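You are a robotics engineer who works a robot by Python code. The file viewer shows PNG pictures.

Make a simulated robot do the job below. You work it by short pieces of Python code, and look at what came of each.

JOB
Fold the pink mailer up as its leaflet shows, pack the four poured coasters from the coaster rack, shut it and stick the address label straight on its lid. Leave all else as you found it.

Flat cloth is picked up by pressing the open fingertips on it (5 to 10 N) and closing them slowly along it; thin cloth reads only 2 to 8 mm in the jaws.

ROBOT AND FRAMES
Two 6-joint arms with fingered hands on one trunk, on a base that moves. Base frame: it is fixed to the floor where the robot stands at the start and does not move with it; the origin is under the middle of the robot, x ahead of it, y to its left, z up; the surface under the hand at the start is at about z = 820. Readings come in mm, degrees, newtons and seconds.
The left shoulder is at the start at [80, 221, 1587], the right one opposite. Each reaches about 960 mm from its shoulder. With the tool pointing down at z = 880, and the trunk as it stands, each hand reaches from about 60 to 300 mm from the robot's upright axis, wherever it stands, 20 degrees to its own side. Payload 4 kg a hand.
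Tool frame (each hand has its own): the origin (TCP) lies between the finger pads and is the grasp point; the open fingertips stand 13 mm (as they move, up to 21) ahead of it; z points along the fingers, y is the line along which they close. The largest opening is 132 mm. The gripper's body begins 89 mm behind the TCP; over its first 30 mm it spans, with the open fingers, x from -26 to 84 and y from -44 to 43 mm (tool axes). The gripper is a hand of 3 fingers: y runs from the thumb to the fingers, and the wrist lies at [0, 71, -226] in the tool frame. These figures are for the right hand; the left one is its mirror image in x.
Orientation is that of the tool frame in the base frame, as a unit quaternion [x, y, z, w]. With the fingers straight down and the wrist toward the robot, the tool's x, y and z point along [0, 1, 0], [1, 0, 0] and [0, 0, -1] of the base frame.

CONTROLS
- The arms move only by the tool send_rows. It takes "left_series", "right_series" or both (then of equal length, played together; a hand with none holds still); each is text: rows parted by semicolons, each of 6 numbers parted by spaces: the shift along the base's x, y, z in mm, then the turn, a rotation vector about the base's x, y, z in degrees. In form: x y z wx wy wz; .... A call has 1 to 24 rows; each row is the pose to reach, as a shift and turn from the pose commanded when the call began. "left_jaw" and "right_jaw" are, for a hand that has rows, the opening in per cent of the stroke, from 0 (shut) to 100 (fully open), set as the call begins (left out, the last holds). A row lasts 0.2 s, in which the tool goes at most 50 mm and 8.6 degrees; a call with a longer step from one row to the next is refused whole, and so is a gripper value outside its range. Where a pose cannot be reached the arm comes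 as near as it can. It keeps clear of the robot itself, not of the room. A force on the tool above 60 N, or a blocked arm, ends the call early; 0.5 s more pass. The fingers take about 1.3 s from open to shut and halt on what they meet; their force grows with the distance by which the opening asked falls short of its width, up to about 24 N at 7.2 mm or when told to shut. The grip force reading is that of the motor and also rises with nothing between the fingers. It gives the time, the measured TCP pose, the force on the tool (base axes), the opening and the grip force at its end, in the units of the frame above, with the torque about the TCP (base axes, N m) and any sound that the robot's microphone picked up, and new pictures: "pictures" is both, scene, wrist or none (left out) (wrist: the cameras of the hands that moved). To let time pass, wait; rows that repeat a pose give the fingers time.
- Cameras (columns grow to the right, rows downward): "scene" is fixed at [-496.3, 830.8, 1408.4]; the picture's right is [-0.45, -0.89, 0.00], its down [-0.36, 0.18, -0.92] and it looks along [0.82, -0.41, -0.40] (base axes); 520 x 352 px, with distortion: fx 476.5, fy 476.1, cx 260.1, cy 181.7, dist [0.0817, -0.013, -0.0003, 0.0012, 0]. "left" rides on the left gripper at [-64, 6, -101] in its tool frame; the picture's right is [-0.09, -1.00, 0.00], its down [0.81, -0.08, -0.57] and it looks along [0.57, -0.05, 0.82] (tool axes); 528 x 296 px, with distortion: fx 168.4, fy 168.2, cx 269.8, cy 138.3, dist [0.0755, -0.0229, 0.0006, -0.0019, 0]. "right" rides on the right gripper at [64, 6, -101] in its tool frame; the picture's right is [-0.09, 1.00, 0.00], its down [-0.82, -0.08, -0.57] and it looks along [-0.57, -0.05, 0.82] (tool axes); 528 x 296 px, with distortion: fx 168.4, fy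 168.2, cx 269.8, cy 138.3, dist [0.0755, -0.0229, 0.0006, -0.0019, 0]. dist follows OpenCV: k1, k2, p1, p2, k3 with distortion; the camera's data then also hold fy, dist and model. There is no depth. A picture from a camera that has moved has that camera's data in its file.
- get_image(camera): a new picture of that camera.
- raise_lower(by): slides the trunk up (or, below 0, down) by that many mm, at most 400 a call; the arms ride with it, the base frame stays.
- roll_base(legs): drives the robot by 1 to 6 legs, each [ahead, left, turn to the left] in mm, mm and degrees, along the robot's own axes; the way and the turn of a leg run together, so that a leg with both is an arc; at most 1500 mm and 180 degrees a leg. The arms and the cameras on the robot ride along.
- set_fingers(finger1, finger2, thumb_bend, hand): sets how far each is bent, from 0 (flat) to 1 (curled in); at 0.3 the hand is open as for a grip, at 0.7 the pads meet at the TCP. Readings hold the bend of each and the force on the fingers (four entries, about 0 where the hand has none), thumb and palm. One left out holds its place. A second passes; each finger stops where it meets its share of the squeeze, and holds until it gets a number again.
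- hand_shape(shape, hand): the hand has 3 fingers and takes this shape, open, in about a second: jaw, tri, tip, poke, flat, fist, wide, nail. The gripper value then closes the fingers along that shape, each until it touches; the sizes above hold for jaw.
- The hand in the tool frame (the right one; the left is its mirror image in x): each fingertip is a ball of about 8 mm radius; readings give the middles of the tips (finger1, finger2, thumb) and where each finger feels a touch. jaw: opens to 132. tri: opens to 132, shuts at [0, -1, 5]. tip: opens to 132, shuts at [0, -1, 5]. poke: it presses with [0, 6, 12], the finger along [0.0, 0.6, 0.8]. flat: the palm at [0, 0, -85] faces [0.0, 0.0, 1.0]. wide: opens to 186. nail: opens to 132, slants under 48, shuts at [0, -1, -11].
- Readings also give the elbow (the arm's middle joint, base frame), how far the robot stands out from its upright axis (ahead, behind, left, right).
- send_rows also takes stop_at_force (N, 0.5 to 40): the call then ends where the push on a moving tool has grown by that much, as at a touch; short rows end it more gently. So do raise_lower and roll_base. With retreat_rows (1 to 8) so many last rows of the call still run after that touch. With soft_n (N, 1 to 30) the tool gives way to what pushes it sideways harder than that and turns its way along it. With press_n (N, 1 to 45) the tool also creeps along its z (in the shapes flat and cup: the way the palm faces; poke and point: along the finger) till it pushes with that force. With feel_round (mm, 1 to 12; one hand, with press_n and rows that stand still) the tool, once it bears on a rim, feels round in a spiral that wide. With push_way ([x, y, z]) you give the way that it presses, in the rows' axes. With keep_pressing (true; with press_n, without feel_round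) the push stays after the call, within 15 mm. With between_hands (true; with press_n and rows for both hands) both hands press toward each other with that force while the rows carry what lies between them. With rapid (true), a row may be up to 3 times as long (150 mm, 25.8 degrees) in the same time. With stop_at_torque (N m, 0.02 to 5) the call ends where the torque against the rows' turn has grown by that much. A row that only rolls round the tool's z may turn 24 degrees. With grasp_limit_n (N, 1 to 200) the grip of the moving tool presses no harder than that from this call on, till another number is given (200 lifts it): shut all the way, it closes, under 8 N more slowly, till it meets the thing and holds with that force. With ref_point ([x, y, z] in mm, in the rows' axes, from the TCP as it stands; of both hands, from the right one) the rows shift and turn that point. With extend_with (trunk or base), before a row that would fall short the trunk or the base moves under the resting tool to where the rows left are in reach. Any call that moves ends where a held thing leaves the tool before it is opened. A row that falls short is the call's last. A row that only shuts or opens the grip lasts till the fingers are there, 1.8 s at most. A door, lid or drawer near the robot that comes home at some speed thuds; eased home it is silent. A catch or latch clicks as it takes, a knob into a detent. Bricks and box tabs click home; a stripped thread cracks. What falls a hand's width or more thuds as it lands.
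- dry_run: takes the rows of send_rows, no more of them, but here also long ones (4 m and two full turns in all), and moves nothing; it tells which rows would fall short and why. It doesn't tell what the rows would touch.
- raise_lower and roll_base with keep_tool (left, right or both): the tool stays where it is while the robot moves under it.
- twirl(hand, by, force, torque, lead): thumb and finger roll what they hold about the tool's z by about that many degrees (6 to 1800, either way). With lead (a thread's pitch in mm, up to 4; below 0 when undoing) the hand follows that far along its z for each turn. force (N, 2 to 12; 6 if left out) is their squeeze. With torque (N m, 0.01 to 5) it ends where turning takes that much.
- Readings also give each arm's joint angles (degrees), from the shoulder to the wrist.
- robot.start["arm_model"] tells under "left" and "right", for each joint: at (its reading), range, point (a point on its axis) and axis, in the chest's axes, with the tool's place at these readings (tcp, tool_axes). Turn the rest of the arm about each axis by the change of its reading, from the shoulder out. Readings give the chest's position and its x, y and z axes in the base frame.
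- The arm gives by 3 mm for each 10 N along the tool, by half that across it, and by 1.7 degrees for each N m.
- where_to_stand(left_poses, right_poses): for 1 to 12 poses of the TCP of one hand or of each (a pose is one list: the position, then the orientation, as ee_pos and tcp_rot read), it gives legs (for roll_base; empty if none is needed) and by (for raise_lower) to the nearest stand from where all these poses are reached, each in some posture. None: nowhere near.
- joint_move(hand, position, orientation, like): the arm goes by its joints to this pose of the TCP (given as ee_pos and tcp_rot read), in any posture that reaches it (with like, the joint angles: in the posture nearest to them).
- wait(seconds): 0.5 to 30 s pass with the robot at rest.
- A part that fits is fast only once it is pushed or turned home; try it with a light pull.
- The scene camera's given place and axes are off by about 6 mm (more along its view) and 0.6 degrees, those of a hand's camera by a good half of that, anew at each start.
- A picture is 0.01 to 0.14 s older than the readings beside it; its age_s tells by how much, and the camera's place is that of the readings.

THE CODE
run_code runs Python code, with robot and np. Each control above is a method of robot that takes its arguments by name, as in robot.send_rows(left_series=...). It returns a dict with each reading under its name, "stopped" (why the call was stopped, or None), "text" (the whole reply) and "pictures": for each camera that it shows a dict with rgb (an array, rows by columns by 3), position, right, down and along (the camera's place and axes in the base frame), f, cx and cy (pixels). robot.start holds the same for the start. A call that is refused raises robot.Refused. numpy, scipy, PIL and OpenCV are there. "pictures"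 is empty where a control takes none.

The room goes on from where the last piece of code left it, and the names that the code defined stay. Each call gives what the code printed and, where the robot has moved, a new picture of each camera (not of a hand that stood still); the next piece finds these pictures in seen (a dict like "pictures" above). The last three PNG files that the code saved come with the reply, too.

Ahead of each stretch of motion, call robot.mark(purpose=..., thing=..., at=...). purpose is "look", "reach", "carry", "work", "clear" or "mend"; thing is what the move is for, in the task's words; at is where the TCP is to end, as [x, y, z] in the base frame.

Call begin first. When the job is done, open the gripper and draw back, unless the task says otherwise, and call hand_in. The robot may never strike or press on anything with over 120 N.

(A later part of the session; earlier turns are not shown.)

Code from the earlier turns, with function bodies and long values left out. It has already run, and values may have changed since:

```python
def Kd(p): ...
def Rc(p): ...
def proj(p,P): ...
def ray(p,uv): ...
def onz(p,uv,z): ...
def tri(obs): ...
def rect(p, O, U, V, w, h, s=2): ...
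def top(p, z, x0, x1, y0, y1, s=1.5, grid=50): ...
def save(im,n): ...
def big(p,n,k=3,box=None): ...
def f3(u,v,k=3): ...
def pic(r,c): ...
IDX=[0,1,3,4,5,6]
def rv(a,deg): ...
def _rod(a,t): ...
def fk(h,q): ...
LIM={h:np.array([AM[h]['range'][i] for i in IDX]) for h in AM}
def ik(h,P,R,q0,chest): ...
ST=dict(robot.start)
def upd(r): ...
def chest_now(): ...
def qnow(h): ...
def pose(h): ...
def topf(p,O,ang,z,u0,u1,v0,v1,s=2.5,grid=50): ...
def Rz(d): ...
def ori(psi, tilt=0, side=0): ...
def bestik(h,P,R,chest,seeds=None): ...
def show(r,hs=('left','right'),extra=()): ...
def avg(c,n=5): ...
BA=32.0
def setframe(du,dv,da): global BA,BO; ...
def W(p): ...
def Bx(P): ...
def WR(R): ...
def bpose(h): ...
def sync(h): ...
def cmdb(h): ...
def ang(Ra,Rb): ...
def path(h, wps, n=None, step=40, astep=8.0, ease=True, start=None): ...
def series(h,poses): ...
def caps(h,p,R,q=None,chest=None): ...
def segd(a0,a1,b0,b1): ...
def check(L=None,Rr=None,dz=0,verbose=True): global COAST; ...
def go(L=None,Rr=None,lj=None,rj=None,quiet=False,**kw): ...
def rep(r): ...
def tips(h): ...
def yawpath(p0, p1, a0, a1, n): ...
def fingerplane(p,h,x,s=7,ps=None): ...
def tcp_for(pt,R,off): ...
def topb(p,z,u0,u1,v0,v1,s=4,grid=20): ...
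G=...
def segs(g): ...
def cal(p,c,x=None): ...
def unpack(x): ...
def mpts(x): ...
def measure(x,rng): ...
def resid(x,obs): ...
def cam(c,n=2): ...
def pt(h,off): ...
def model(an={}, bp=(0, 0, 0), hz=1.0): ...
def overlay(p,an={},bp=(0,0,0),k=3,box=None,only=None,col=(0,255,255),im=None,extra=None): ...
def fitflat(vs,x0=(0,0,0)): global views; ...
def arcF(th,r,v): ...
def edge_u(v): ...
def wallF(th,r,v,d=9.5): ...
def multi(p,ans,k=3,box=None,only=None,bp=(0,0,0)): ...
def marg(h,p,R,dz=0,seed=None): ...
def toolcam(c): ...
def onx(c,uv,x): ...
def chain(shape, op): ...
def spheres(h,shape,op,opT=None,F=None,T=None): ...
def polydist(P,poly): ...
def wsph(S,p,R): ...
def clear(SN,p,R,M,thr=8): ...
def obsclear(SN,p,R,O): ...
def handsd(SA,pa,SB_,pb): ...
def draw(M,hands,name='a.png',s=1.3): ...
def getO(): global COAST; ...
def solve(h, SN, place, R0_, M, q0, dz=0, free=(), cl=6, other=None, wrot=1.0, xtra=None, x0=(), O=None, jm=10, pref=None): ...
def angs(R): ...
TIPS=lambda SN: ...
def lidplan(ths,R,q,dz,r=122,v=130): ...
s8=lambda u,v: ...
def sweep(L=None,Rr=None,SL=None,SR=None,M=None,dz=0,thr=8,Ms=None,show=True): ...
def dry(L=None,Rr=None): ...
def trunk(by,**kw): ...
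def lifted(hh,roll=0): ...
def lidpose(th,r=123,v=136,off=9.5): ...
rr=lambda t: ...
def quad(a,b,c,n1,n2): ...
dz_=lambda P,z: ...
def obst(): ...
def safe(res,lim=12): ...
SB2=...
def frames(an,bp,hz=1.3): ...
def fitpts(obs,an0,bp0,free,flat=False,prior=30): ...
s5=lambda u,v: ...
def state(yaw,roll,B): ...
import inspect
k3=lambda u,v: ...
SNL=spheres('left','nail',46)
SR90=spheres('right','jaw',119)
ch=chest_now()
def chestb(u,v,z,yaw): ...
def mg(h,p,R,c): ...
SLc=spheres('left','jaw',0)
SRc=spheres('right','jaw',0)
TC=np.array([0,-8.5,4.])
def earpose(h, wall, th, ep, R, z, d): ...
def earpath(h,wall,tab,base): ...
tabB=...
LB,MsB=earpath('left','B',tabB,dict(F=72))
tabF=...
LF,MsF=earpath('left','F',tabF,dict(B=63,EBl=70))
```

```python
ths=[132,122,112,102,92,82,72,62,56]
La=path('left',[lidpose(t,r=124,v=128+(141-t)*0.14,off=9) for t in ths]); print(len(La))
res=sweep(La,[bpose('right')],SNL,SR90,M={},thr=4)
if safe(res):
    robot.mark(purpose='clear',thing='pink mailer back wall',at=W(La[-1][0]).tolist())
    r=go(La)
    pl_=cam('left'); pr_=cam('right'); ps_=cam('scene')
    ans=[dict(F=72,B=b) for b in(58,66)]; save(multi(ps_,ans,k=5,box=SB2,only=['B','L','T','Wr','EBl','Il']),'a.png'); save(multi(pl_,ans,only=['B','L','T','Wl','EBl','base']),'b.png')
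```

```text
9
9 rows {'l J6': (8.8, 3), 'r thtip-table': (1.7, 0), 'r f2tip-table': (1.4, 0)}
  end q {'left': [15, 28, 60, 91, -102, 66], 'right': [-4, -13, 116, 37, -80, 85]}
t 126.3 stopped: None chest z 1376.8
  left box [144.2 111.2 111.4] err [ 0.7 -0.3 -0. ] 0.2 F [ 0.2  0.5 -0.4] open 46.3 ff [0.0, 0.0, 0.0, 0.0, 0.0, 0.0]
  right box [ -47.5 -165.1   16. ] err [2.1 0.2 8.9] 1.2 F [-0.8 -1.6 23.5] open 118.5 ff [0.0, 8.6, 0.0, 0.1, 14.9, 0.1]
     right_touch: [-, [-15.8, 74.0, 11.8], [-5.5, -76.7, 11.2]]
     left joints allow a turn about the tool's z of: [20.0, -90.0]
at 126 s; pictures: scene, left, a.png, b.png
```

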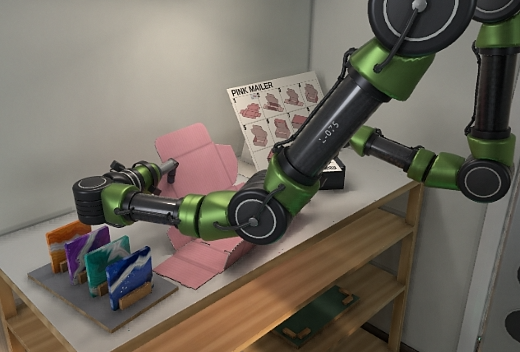

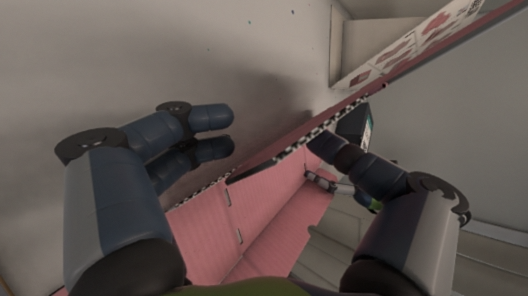

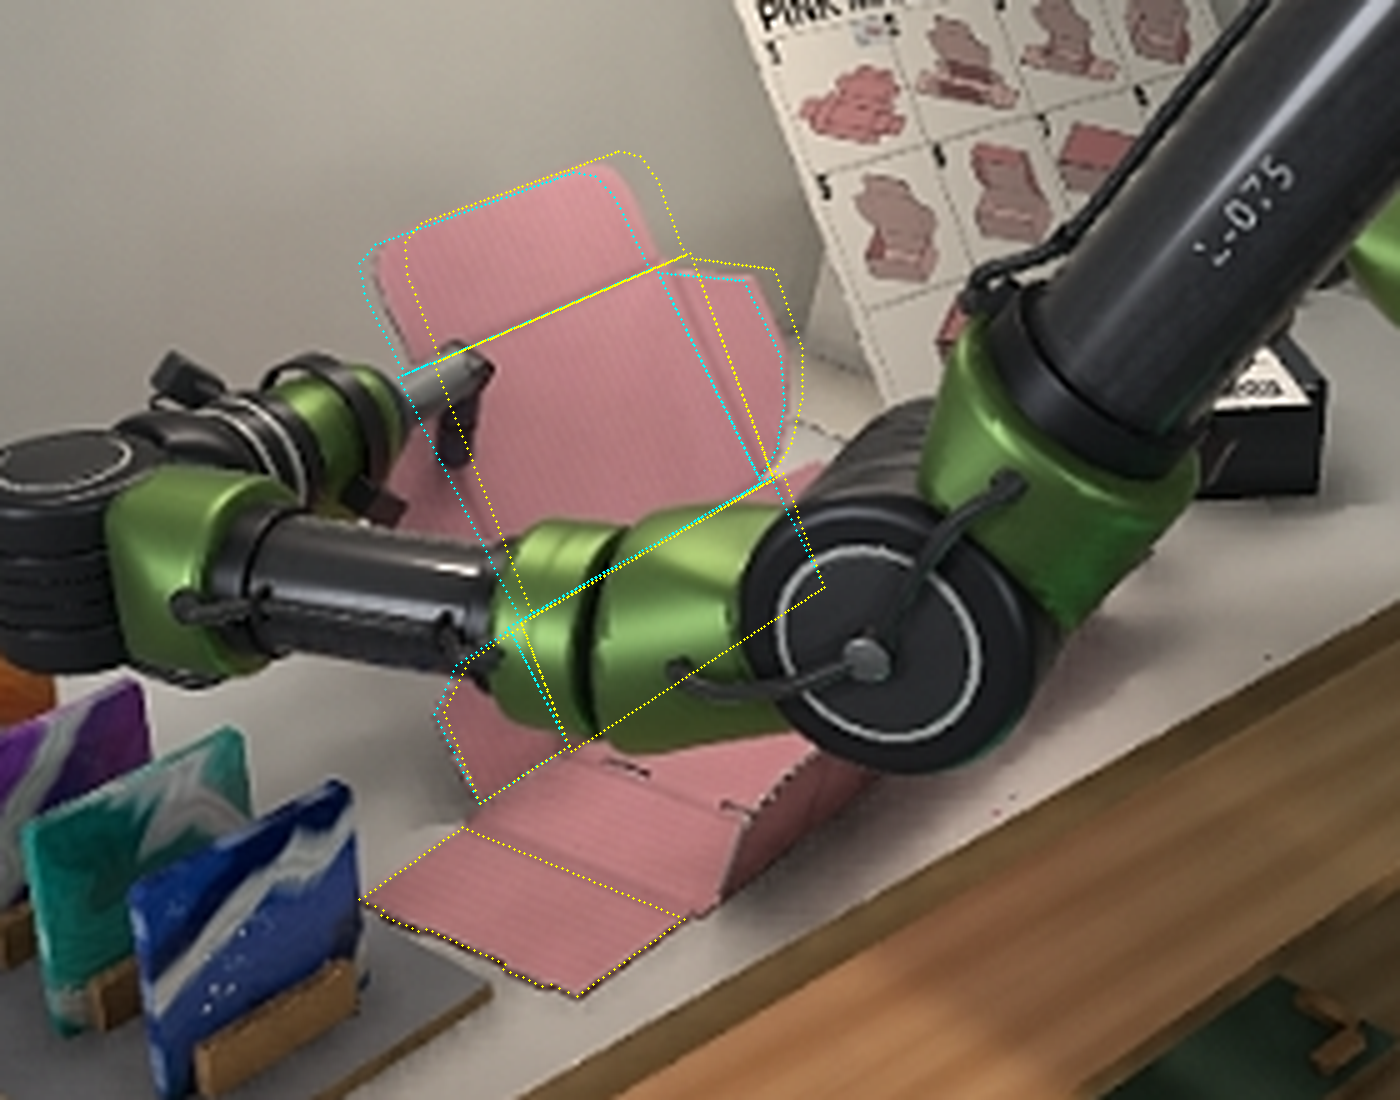

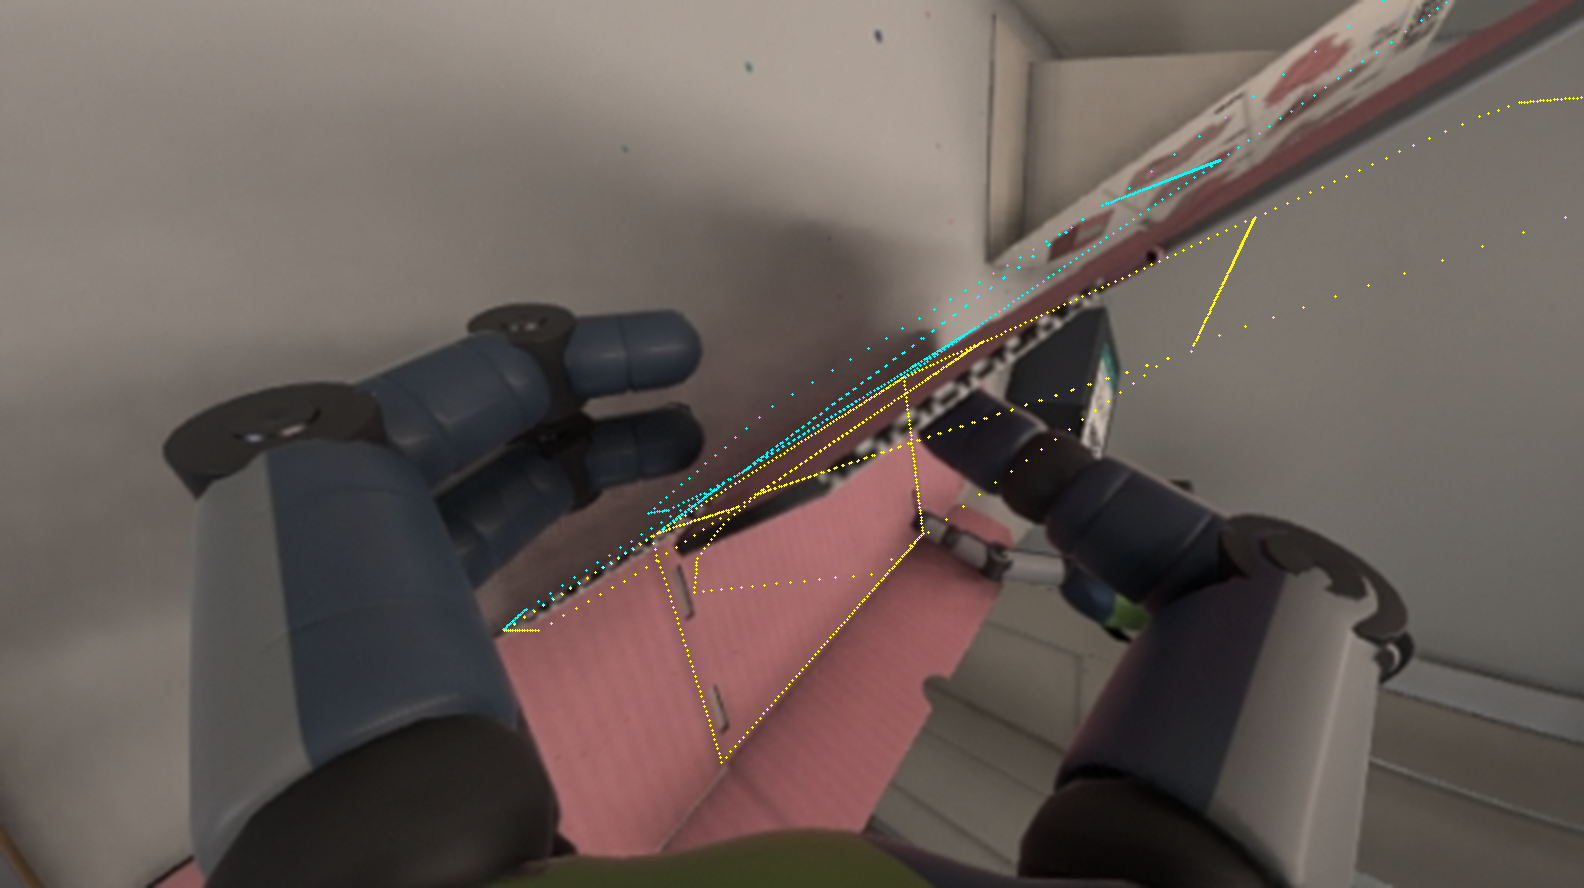

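```python
def shapes(h,o0,o1,n,rate=20):
    return [spheres(h,'jaw',float(np.clip(o1,o0-rate*(i+1),o0+rate*(i+1)))) for i in range(n)]
tabB=[(61,0,90,-28,0,34,38),(88,5,90,-28,0,23,38),(88,30,90,-30,0,23,40),(80,60,95,-32,0,28,44),(70,90,105,-35,0,35,46),(62,115,115,-38,0,38,46),(56,146,125,-40,0,38,46)]
LB,MsB=earpath('left','B',tabB,dict(F=72))
p0,Rl0=cmdb('left'); print(angs(Rl0))
Ra=ori(76,-38,-18); Rb=ori(86,-30,-5)
pre=(LB[0][0]+[10,6,3],LB[0][1])
L1=path('left',[((138,205,108),Ra),((132,200,62),Rb),pre],step=30); print(len(L1))
M0=model(dict(F=72,B=61))
for rate in(16,22,30):
    res=sweep(L1,None,shapes('left',186,0,len(L1),rate),SR90,M=M0,thr=8)
sweep([cmdb('left')],None,spheres('left','jaw',186),SR90,M=M0,thr=8);
```

```text
61 0 tip [109. 143.  27.] r 43 k 14.5 {'th2-EBl': -0.1, 'th1-Wl': -8.8, 'th2-Wl': -0.7}
88 5 tip [ 84. 145.  23.] r 22 k 10.0 {'f23-EBl': -0.1, 'f2tip-EBl': -0.1, 'palm-Wl': 5.0, 'f2tip-Sl': 4.3}
88 30 tip [ 60. 147.  23.] r 21 k 4.5 {'th1-EBl': 2.1, 'f23-EBl': 5.0, 'f2tip-EBl': 1.6, 'th2-EBl': -0.0, 'th3-EBl': 4.1, 'f1tip-Sl': 4.0, 'f2tip-Sl': 3.3}
80 60 tip [ 40. 140.  28.] r 21 k 5.5 {'th1-EBl': 4.6, 'th3-EBl': 4.8, 'th2-EBl': -0.1}
70 90 tip [ 30. 115.  35.] r 19 k 0.5 {'thtip-EBl': 1.2, 'th3-EBl': 1.2, 'th2-EBl': -0.1}
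62 115 tip [35. 94. 38.] r 17 k -1.0 {'thtip-EBl': -0.3, 'th3-EBl': 1.2, 'th2-EBl': 3.8}
56 146 tip [51. 72. 38.] r 21 k -1.0 {'f1tip-EBl': 1.5, 'thtip-EBl': -0.4, 'th3-EBl': 2.9}
[67, -47, -32]
7
7 rows {'l J6': (5.4, 2), 'l f21-coast': (2.9, 2), 'l thtip-Wl': (-1.1, 3), 'l th3-Wl': (-5.1, 4), 'l th2-Wl': (-9.6, 5), 'l f11-coast': (-0.4, 3), 'l th1-Wl': (-12.6, 6), 'l f2tip-table': (-4.0, 6), 'l palm-coast': (19.6, 5), 'l f1tip-table': (-4.0, 6), 'l f23-table': (1.3, 6), 'l f13-table': (1.3, 6)}
  end q {'left': [14, 30, 57, 67, -101, 82], 'right': [-5, -13, 115, 36, -79, 85]}
7 rows {'l J6': (5.4, 2), 'l f21-coast': (3.9, 2), 'l thtip-Wl': (-5.9, 3), 'l th3-Wl': (-3.3, 3), 'l th2-Wl': (-7.9, 5), 'l f11-coast': (0.2, 3), 'l th1-Wl': (-12.7, 6), 'l palm-coast': (19.6, 5), 'l f1tip-table': (5.8, 6), 'l f2tip-table': (5.8, 6)}
  end q {'left': [14, 30, 57, 67, -101, 82], 'right': [-5, -13, 115, 36, -79, 85]}
7 rows {'l J6': (5.4, 2), 'l f21-coast': (5.2, 2), 'l thtip-Wl': (2.3, 3), 'l th3-Wl': (3.7, 3), 'l f11-coast': (2.3, 3), 'l th1-Wl': (-8.7, 6), 'l th2-Wl': (1.9, 6), 'l palm-coast': (19.6, 5)}
  end q {'left': [14, 30, 57, 67, -101, 82], 'right': [-5, -13, 115, 36, -79, 85]}
1 rows {'l J6': (13.0, 0)}
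  end q {'left': [15, 27, 60, 91, -102, 66], 'right': [-5, -13, 115, 36, -79, 85]}
at 126 s; pictures: none, as the robot has not moved
```

```python
tabB=[(61,0,90,-30,14,29,44),(88,5,90,-29,4,24,41),(88,30,90,-30,0,24,41),(80,60,95,-32,0,28,44),(70,90,105,-35,0,35,46),(62,115,115,-38,0,38,46),(56,146,125,-40,0,38,46)]
LB,MsB=earpath('left','B',tabB,dict(F=72))
Ra=ori(80,-35,-15); A1=(np.array([132,208,152.]),Ra)
L0=path('left',[((139,160,126),ori(72,-42,-25)),A1],step=35)
sweep(L0,None,SNL,SR90,M=M0,thr=8)
sweep([A1],None,spheres('left','jaw',186),SR90,M=M0,thr=8)
pre=(LB[0][0]+[9,4,2],LB[0][1])
L1=path('left',[((126,205,130),ori(86,-30,-3)),((122,192,70),ori(90,-29,10)),((120,180,42),pre[1]),pre],step=18,start=A1); print(len(L1))
for rate in(18,22,30):
    res=sweep(L1,None,shapes('left',186,0,len(L1),rate),SR90,M=M0,thr=8)
    res=sweep(L1,None,shapes('left',132,0,len(L1),rate),SR90,M=M0,thr=8)
```

```text
61 0 tip [101. 149.  24.] r 37 k 9.5 {'f23-EBl': 2.9, 'f2tip-EBl': 2.4, 'th2-EBl': -0.1, 'th1-Wl': -3.7, 'f1tip-table': 4.8}
88 5 tip [ 83. 148.  24.] r 23 k 10.0 {'f23-EBl': 0.5, 'f2tip-EBl': -0.2}
88 30 tip [ 59. 147.  24.] r 22 k 4.0 {'th1-EBl': 2.5, 'f23-EBl': 4.7, 'thtip-EBl': 4.5, 'f2tip-EBl': 1.1, 'th2-EBl': -0.2, 'th3-EBl': 3.6, 'f1tip-Sl': 4.7, 'f2tip-Sl': 4.4}
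80 60 tip [ 40. 140.  28.] r 21 k 5.5 {'th1-EBl': 4.6, 'th3-EBl': 4.8, 'th2-EBl': -0.1}
70 90 tip [ 30. 115.  35.] r 19 k 0.5 {'thtip-EBl': 1.2, 'th3-EBl': 1.2, 'th2-EBl': -0.1}
62 115 tip [35. 94. 38.] r 17 k -1.0 {'thtip-EBl': -0.3, 'th3-EBl': 1.2, 'th2-EBl': 3.8}
56 146 tip [51. 72. 38.] r 21 k -1.0 {'f1tip-EBl': 1.5, 'thtip-EBl': -0.4, 'th3-EBl': 2.9}
4 rows {'l J6': (4.6, 3), 'l thtip-Wl': (6.5, 0), 'l f2tip-Wl': (6.3, 0), 'l f21-coast': (29.8, 2)}
  end q {'left': [21, 31, 71, 80, -110, 85], 'right': [-5, -13, 115, 36, -79, 85]}
1 rows {'l J6': (4.6, 0), 'l f2tip-coast': (-3.0, 0)}
  end q {'left': [21, 31, 71, 80, -110, 85], 'right': [-5, -13, 115, 36, -79, 85]}
8
8 rows {'l J6': (3.5, 1), 'l f13-coast': (-1.2, 0), 'l f12-coast': (0.8, 1), 'l thtip-Wl': (-5.6, 4), 'l th3-Wl': (-9.2, 4), 'l th2-Wl': (-10.6, 4), 'l f11-coast': (6.3, 3), 'l th1-Wl': (-11.1, 5), 'l palm-coast': (15.8, 6), 'l f1tip-table': (-3.7, 7), 'l f13-table': (0.1, 7), 'l th3-EBl': (7.9, 7), 'l th2-EBl': (5.7, 7), 'l f23-table': (5.1, 7), 'l f12-table': (7.3, 7), 'l f2tip-table': (1.3, 7), 'l wrist-coast': (21.5, 7)}
  end q {'left': [14, 46, 26, 64, -105, 77], 'right': [-5, -13, 115, 36, -79, 85]}
8 rows {'l J6': (3.5, 1), 'l f13-coast': (15.2, 0), 'l f12-coast': (14.0, 1), 'l thtip-Wl': (-0.9, 3), 'l th3-Wl': (-2.7, 3), 'l th2-Wl': (-1.2, 3), 'l f11-coast': (8.7, 2), 'l th1-Wl': (-4.2, 5), 'l palm-coast': (15.8, 6), 'l f1tip-table': (6.8, 7), 'l wrist-coast': (21.5, 7)}
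  end q {'left': [14, 46, 26, 64, -105, 77], 'right': [-5, -13, 115, 36, -79, 85]}
8 rows {'l J6': (3.5, 1), 'l f13-coast': (-0.6, 0), 'l f12-coast': (3.1, 1), 'l thtip-Wl': (-4.9, 3), 'l th3-Wl': (-5.8, 4), 'l th2-Wl': (-9.8, 4), 'l f11-coast': (7.1, 3), 'l th1-Wl': (-8.9, 5), 'l palm-coast': (15.8, 6), 'l th2-EBl': (8.0, 7), 'l f1tip-table': (4.3, 7), 'l f13-table': (7.0, 7), 'l wrist-coast': (21.5, 7)}
  end q {'left': [14, 46, 26, 64, -105, 77], 'right': [-5, -13, 115, 36, -79, 85]}
8 rows {'l J6': (3.5, 1), 'l f12-coast': (15.9, 1), 'l thtip-Wl': (0.5, 2), 'l th3-Wl': (2.9, 2), 'l th2-Wl': (2.9, 3), 'l f11-coast': (10.1, 2), 'l th1-Wl': (-0.3, 7), 'l palm-coast': (15.8, 6), 'l f1tip-table': (6.8, 7), 'l wrist-coast': (21.5, 7)}
  end q {'left': [14, 46, 26, 64, -105, 77], 'right': [-5, -13, 115, 36, -79, 85]}
8 rows {'l J6': (3.5, 1), 'l f13-coast': (1.3, 0), 'l f12-coast': (7.2, 1), 'l thtip-Wl': (-3.8, 3), 'l th3-Wl': (-5.0, 3), 'l th2-Wl': (-2.3, 3), 'l f11-coast': (7.2, 2), 'l th1-Wl': (-0.4, 5), 'l palm-coast': (15.8, 6), 'l f1tip-table': (6.8, 7), 'l wrist-coast': (21.5, 7)}
  end q {'left': [14, 46, 26, 64, -105, 77], 'right': [-5, -13, 115, 36, -79, 85]}
8 rows {'l J6': (3.5, 1), 'l f12-coast': (18.6, 0), 'l thtip-Wl': (7.1, 2), 'l f11-coast': (14.1, 2), 'l th1-Wl': (-0.3, 7), 'l palm-coast': (15.8, 6), 'l f1tip-table': (6.8, 7), 'l wrist-coast': (21.5, 7)}
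  end q {'left': [14, 46, 26, 64, -105, 77], 'right': [-5, -13, 115, 36, -79, 85]}
at 126 s; pictures: none, as the robot has not moved
```

```python
tabF=[(72,0,100,-28,0,28,40),(88,5,100,-28,0,24,40),(88,30,100,-30,0,24,41),(82,60,92,-31,0,27,44),(75,90,86,-33,0,30,46),(70,115,82,-34,0,33,46),(64,146,80,-34,-6,34,46)]
LF,MsF=earpath('left','F',tabF,dict(B=61))
preF=(LF[0][0]+[-10,3,4],LF[0][1])
L1=path('left',[((140,146,122),ori(78,-41,-20)),((70,168,122),ori(92,-34,-6)),((-40,175,112),ori(98,-29,0)),((-112,178,82),ori(100,-28,0)),((-120,165,48),preF[1]),preF],step=36); print(len(L1))
for rate in(18,22,30):
    res=sweep(L1,None,shapes('left',132,0,len(L1),rate),SR90,M=M0,thr=8)
sweep(LF,None,SLc,SR90,M={},thr=4);
```

```text
72 0 tip [-98. 145.  24.] r 31 k 13.0 {'th2-EFl': -0.3}
88 5 tip [-81. 146.  24.] r 23 k 7.0 {'f1tip-EFl': -0.3, 'th1-EFl': 5.0, 'th2-EFl': 2.9, 'f13-EFl': 1.2}
88 30 tip [-59. 148.  24.] r 22 k 4.5 {'f1tip-EFl': 4.7, 'th1-EFl': 2.4, 'th3-EFl': 4.1, 'th2-EFl': -0.2, 'f1tip-Sl': 4.3}
82 60 tip [-39. 140.  27.] r 21 k 5.5 {'th1-EFl': 3.9, 'th3-EFl': 4.9, 'th2-EFl': -0.1}
75 90 tip [-27. 116.  30.] r 17 k 1.5 {'thtip-EFl': 2.2, 'th3-EFl': 2.0, 'th2-EFl': -0.5}
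70 115 tip [-30.  94.  33.] r 17 k -1.0 {'thtip-EFl': -0.3, 'th3-EFl': 0.5, 'th2-EFl': 1.5}
64 146 tip [-43.  74.  35.] r 20 k 2.5 {'thtip-EFl': 3.1, 'f2tip-EFl': -0.2, 'th3-EFl': 4.7}
11
11 rows {'l J6': (4.0, 8)}
  end q {'left': [24, -11, 109, 69, -105, 93], 'right': [-5, -13, 115, 36, -79, 85]}
11 rows {'l J6': (4.0, 8)}
  end q {'left': [24, -11, 109, 69, -105, 93], 'right': [-5, -13, 115, 36, -79, 85]}
11 rows {'l J6': (4.0, 8)}
  end q {'left': [24, -11, 109, 69, -105, 93], 'right': [-5, -13, 115, 36, -79, 85]}
7 rows {'l J6': (5.5, 5), 'l wrist-coast': (20.8, 5)}
  end q {'left': [11, 3, 93, 75, -106, 86], 'right': [-5, -13, 115, 36, -79, 85]}
at 126 s; pictures: none, as the robot has not moved
```

```python
robot.mark(purpose='reach',thing='pink mailer front left ear',at=W(preF[0]).tolist())
r=upd(robot.hand_shape(shape='jaw',hand='left'))
r=go(L1,lj=0,quiet=True)
if not r['stopped']:
    robot.mark(purpose='work',thing='pink mailer front left ear',at=W(LF[-1][0]).tolist())
    L2=path('left',LF,step=13); print(len(L2))
    r=go(L2)
else: rep(r)
pl_=cam('left'); pr_=cam('right'); ps_=cam('scene')
ans=[dict(F=66,B=61,EFl=135)]; save(multi(ps_,ans,k=5,box=SB2),'a.png'); save(multi(pl_,ans),'b.png'); save(multi(pr_,ans),'c.png')
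```

```text
12
t 131.3 stopped: stopped in row 4 (left hand): the force on the tool passed its limit at 64 N (the readings are from after the stop); the commanded pose is now the measured one chest z 1377.7
  left box [-107.6  159.8   27.2] err [0. 0. 0.] 0.0 F [-23.9   8.3  13.9] open 48.7 ff [30.8, 0.0, 0.0, 0.0, 0.1, 0.0]
  right box [ -46.4 -165.4   15.5] err [ 3.2 -0.1  8.4] 2.2 F [-3.8 -2.5  9.2] open 118.9 ff [0.0, 1.2, 0.0, 0.1, 7.6, 0.0]
     left_touch: [[-15.5, 41.2, 12.4], -, -]
     right_touch: [-, [-10.9, 69.3, 12.4], [-5.6, -78.7, 10.4]]
     left joints allow a turn about the tool's z of: [20.0, -70.0]
     stops so far: 1, the hardest at 64 N
     stopped in row 4 (left hand): the force on the tool passed its limit at 64 N (the readings are from after the stop); the commanded pose is now the measured one
at 131 s; hardest force stop 64 N; pictures: scene, left, a.png, b.png, c.png
```

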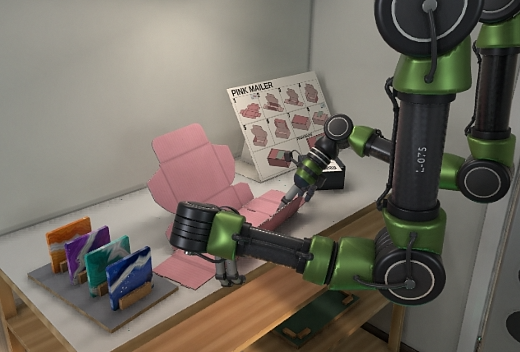

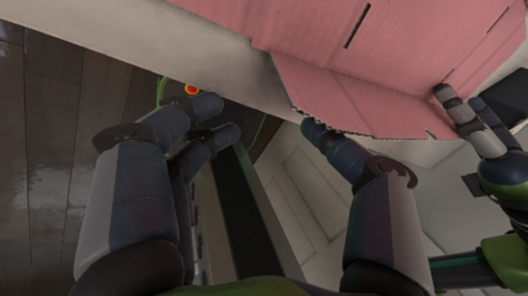

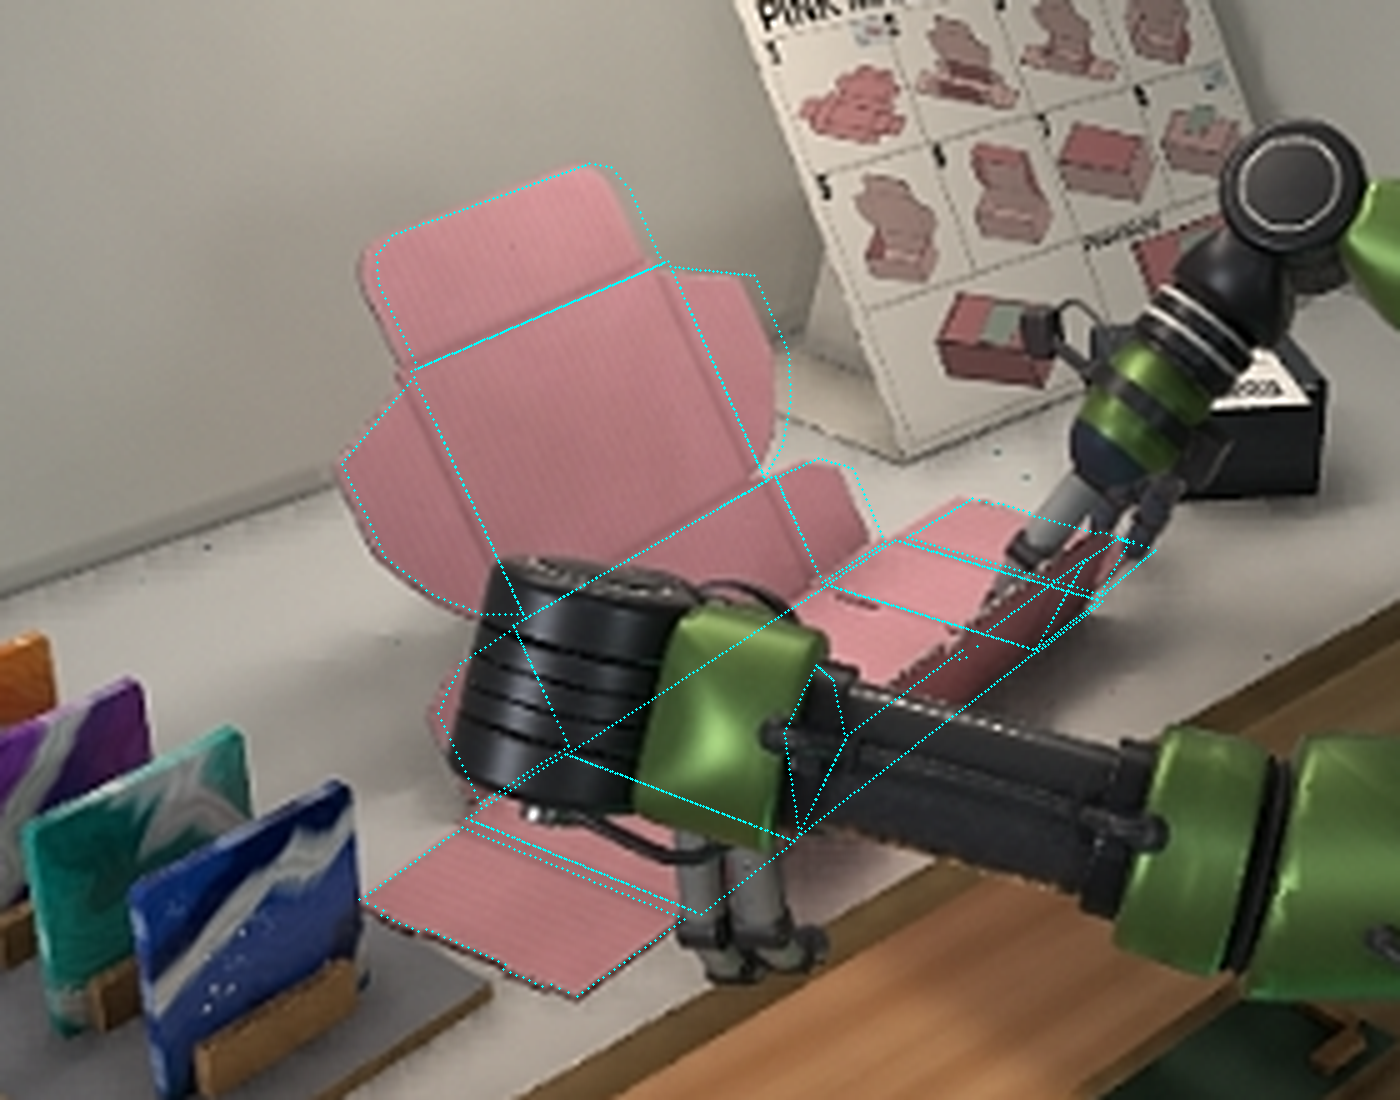

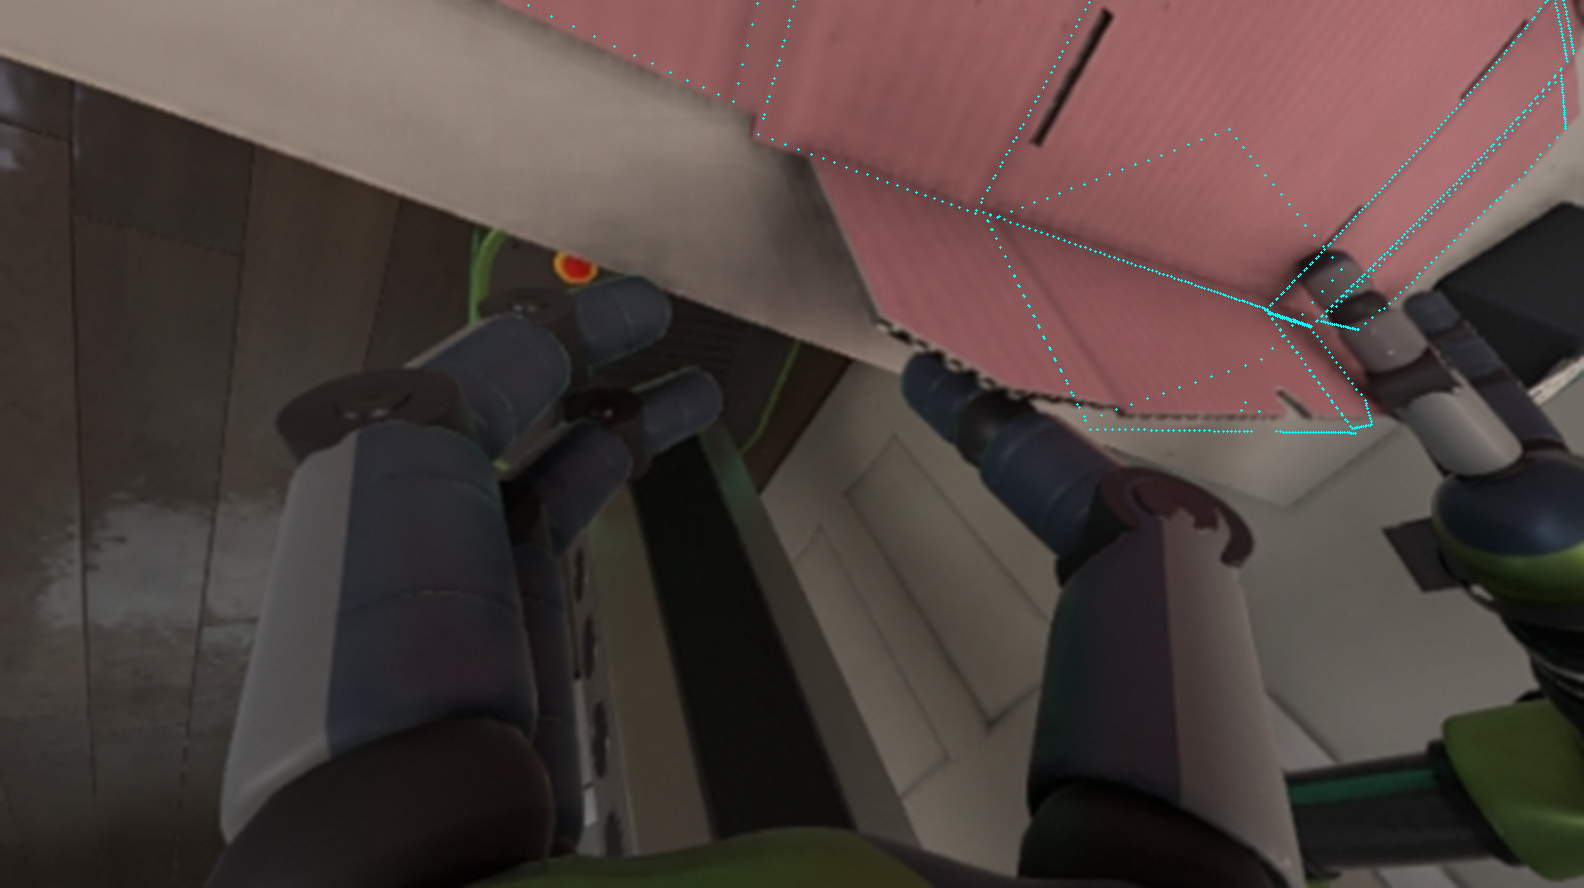

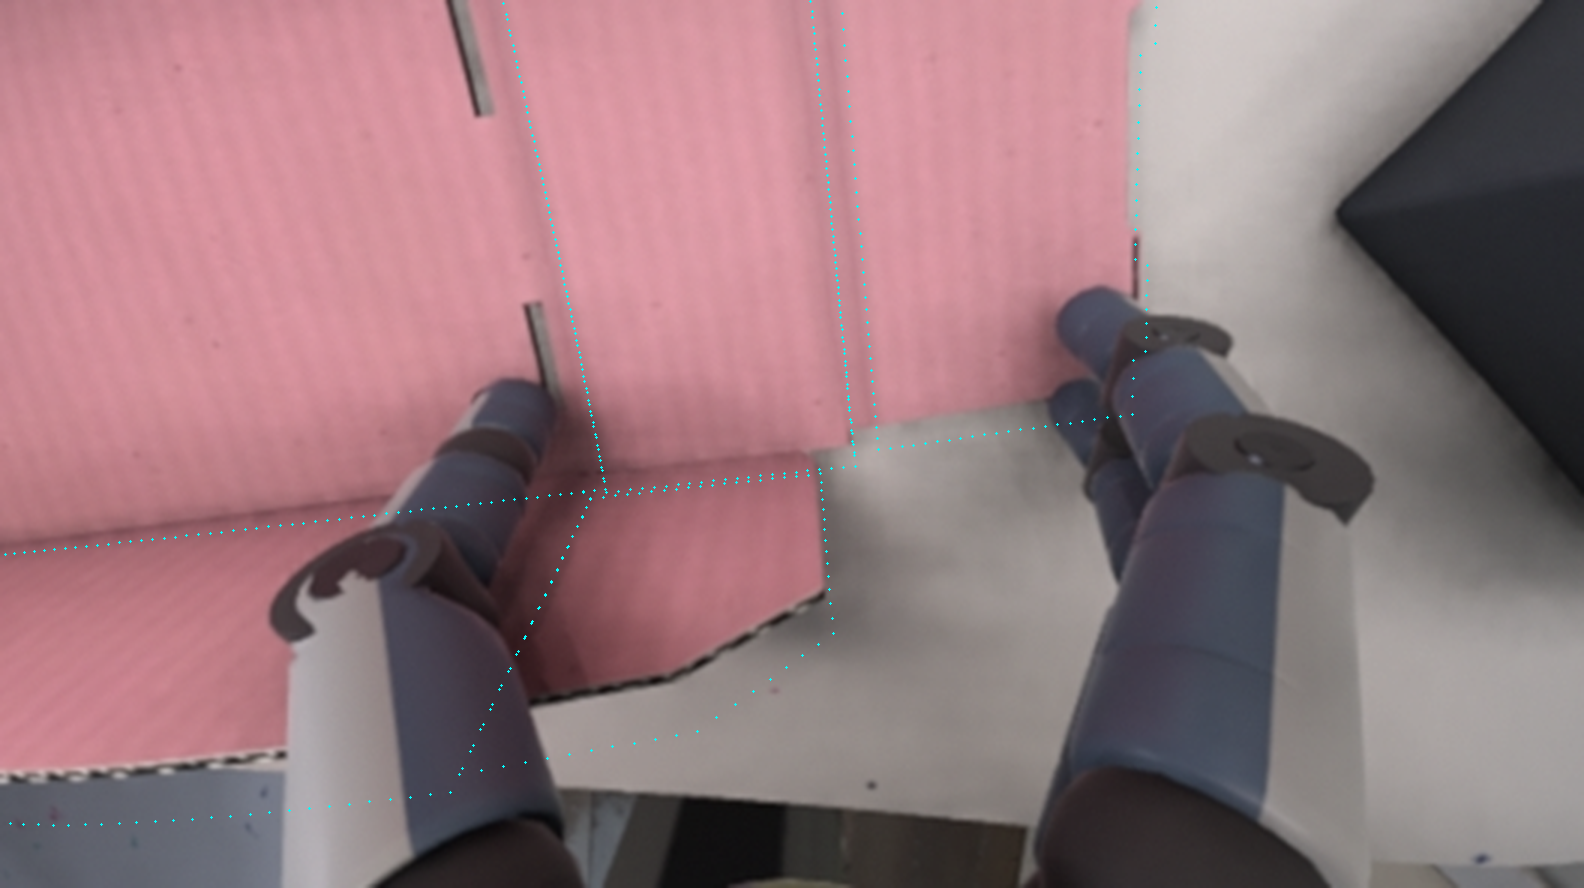

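```python
p0,Rl0=cmdb('left'); print(np.round(tips('left'),1),angs(Rl0),ST['left_bend'],ST['left_grip_force'] if 'left_grip_force' in ST else [k for k in ST if 'grip' in k])
robot.mark(purpose='mend',thing='pink mailer front left ear',at=W(p0+[-10,0,16]).tolist())
r=go([(p0+[-8,0,5],Rl0),(p0+[-12,0,16],Rl0),(p0+[-12,-2,18],Rl0),(p0+[-11,-4,15],Rl0)],lj=0,grasp_limit_n=200)
print(np.round(tips('left'),1),ST['chest position'])
pl_=cam('left'); pr_=cam('right'); ps_=cam('scene')
ans=[dict(F=72,B=61)]; save(multi(ps_,ans,k=5,box=SB2),'a.png'); save(multi(pl_,ans),'b.png'); save(multi(pr_,ans),'c.png')
```

```text
[[-106.7  195.5    3.6]
 [-127.2  179.2   10.9]
 [ -98.9  130.5   35.7]] [108, -25, 7] [0.5, 0.57, 0.57] 0.0
t 132.9 stopped: None chest z 1378.5
  left box [-114.3  153.2   41.2] err [ 4.3 -2.6 -1. ] 3.3 F [-0.2 -1.   0.7] open 10.2 ff [0.0, 0.0, 0.0, 0.1, 0.0, 0.0]
  right box [ -47.3 -165.6   16.1] err [ 2.3 -0.3  9. ] 2.2 F [-0.7  0.4  7. ] open 117.2 ff [0.1, 1.0, 0.0, 0.0, 5.9, 0.0]
     right_touch: [-, [-9.6, 69.3, 12.8], [-5.4, -77.3, 9.8]]
     left joints allow a turn about the tool's z of: [10.0, -70.0]
     stops so far: 1, the hardest at 64 N
[[-107.9  174.2   23.7]
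 [-128.8  158.8   31.8]
 [-111.4  141.    41. ]] [6.7, 137.2, 1378.5]
at 133 s; pictures: scene, left, a.png, b.png, c.png
```

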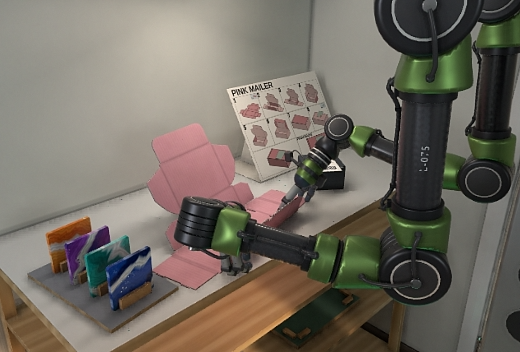

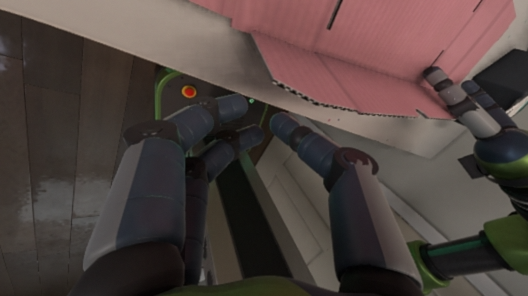

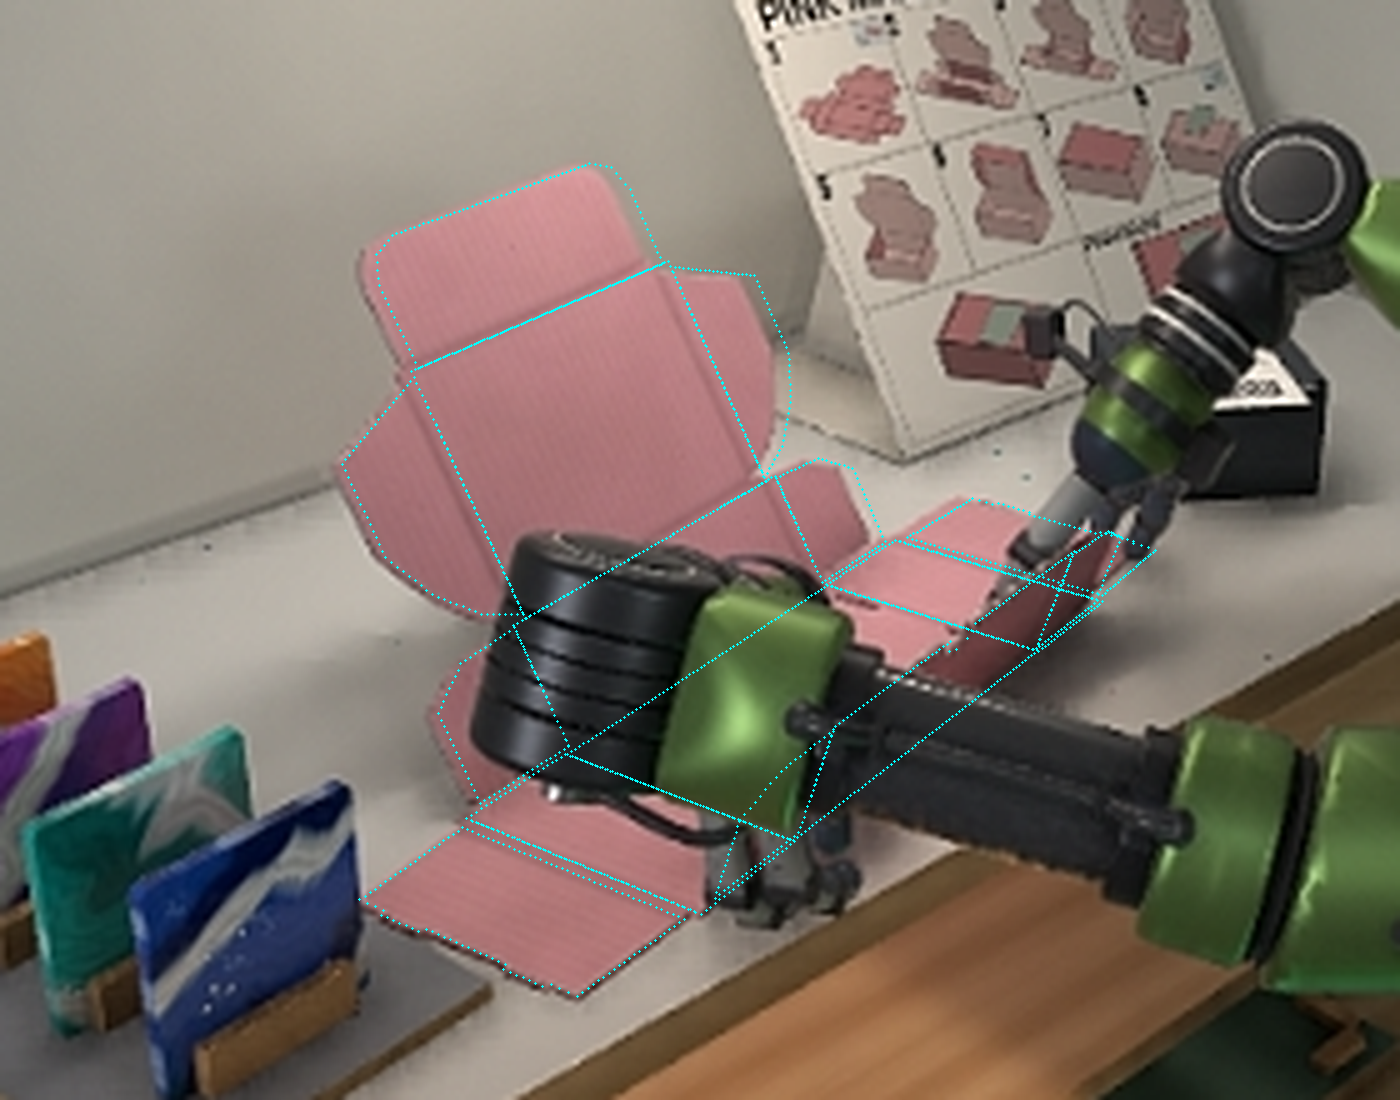

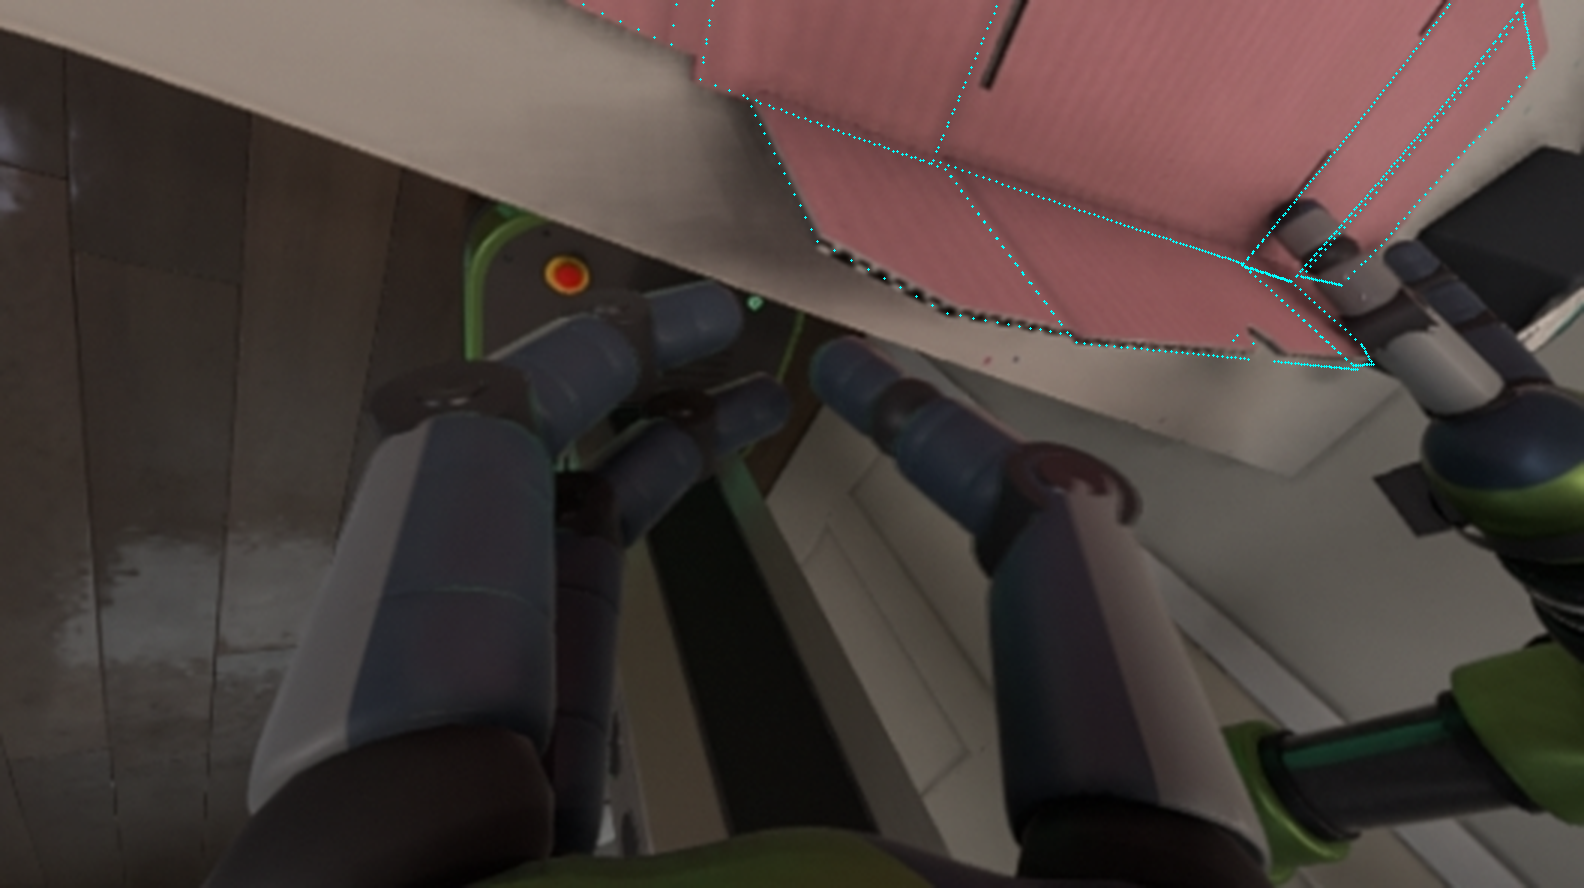

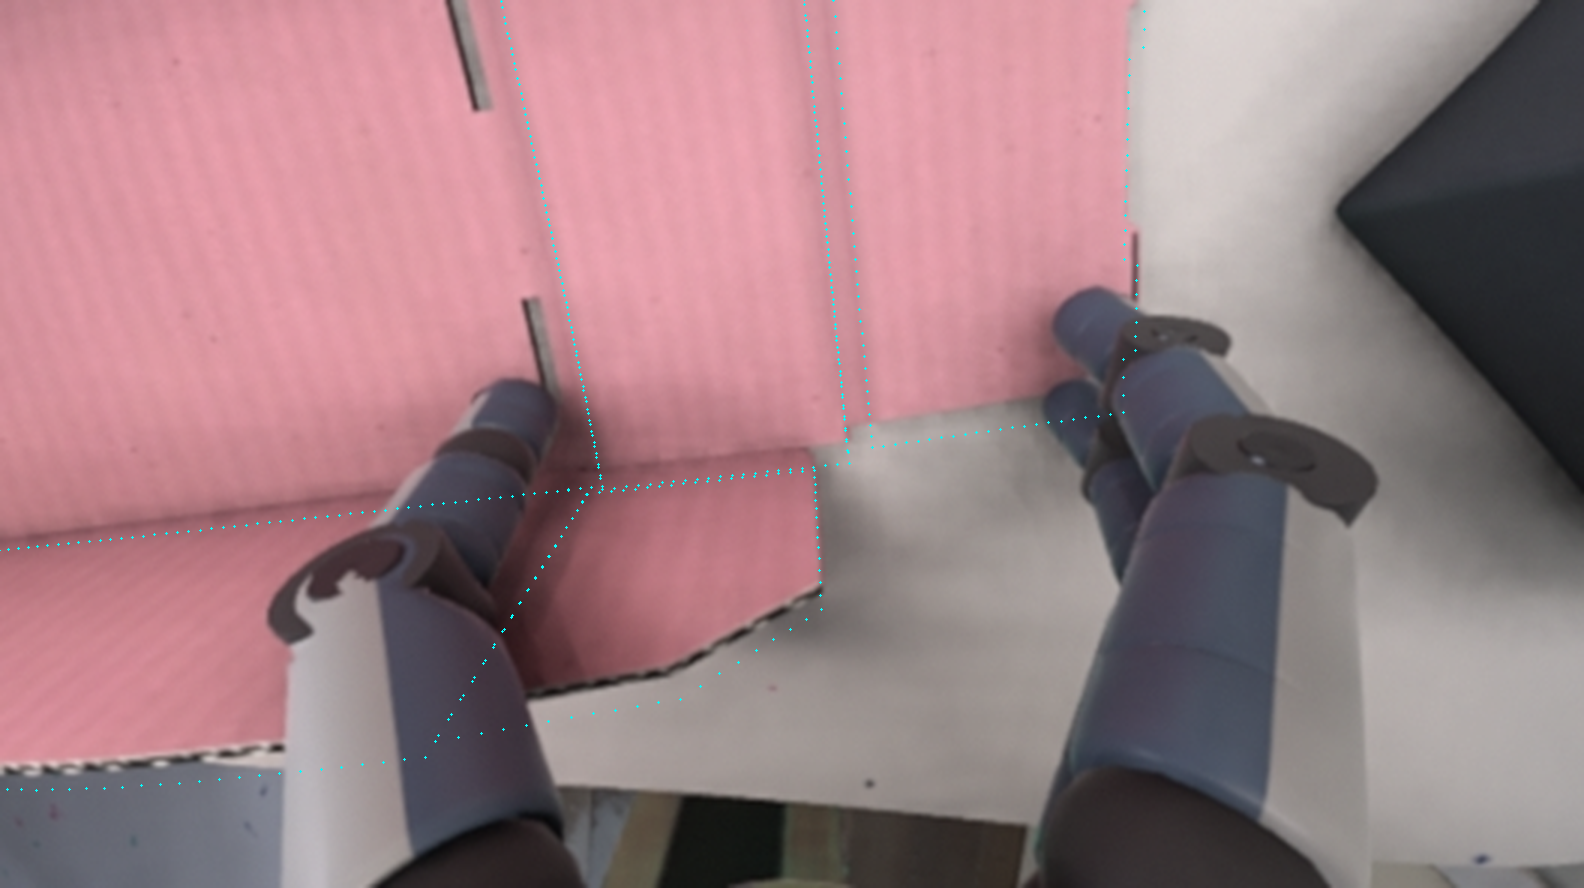

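```python
obs=[(pr_,k3(483,110),'base',22,-102),(pr_,k3(532,299),'base',-22,-102),(pr_,k3(1133,228),'Ir',-22,-249.2),(pr_,k3(820,590),'EFr',-115.6,-166.7),(pr_,k3(668,670),'EFr',-130.3,-143),
(ps_,s5(580,993),'Il',-61,249.2),(ps_,s5(360,900),'Il',61,249.2),(ps_,s5(836,597),'base',47,-102),(ps_,s5(878,607),'base',22,-102),
(pl_,k3(987,87),'base',-47,102),(pl_,k3(695,80),'Sl',-67.5,176.3),(pl_,k3(820,238),'EFl',-115.6,166.7),(pl_,k3(948,308),'EFl',-130.3,143),
(ps_,s5(740,280),'Wr',237,-156.3),(ps_,s5(333,467),'Wl',237,156.3)]
an,bp=fitpts(obs,dict(F=72,B=61),[0,0,0],['B','F'],flat=True)
print({k:v for k,v in ST.items() if 'left' in k and ('open' in k or 'grip' in k)})
```

```text
bp [3.1 1.7 1. ] {'F': 72.0, 'B': 60.5} err [2.2 2.3 4.4 3.6 1.7 0.9 0.8 0.9 0.5 3.2 1.2 1.1 0.9 0.9 0.2]
{'left_opening': 10.2, 'left_grip_force': 0.0}
at 133 s; pictures: none, as the robot has not moved
```

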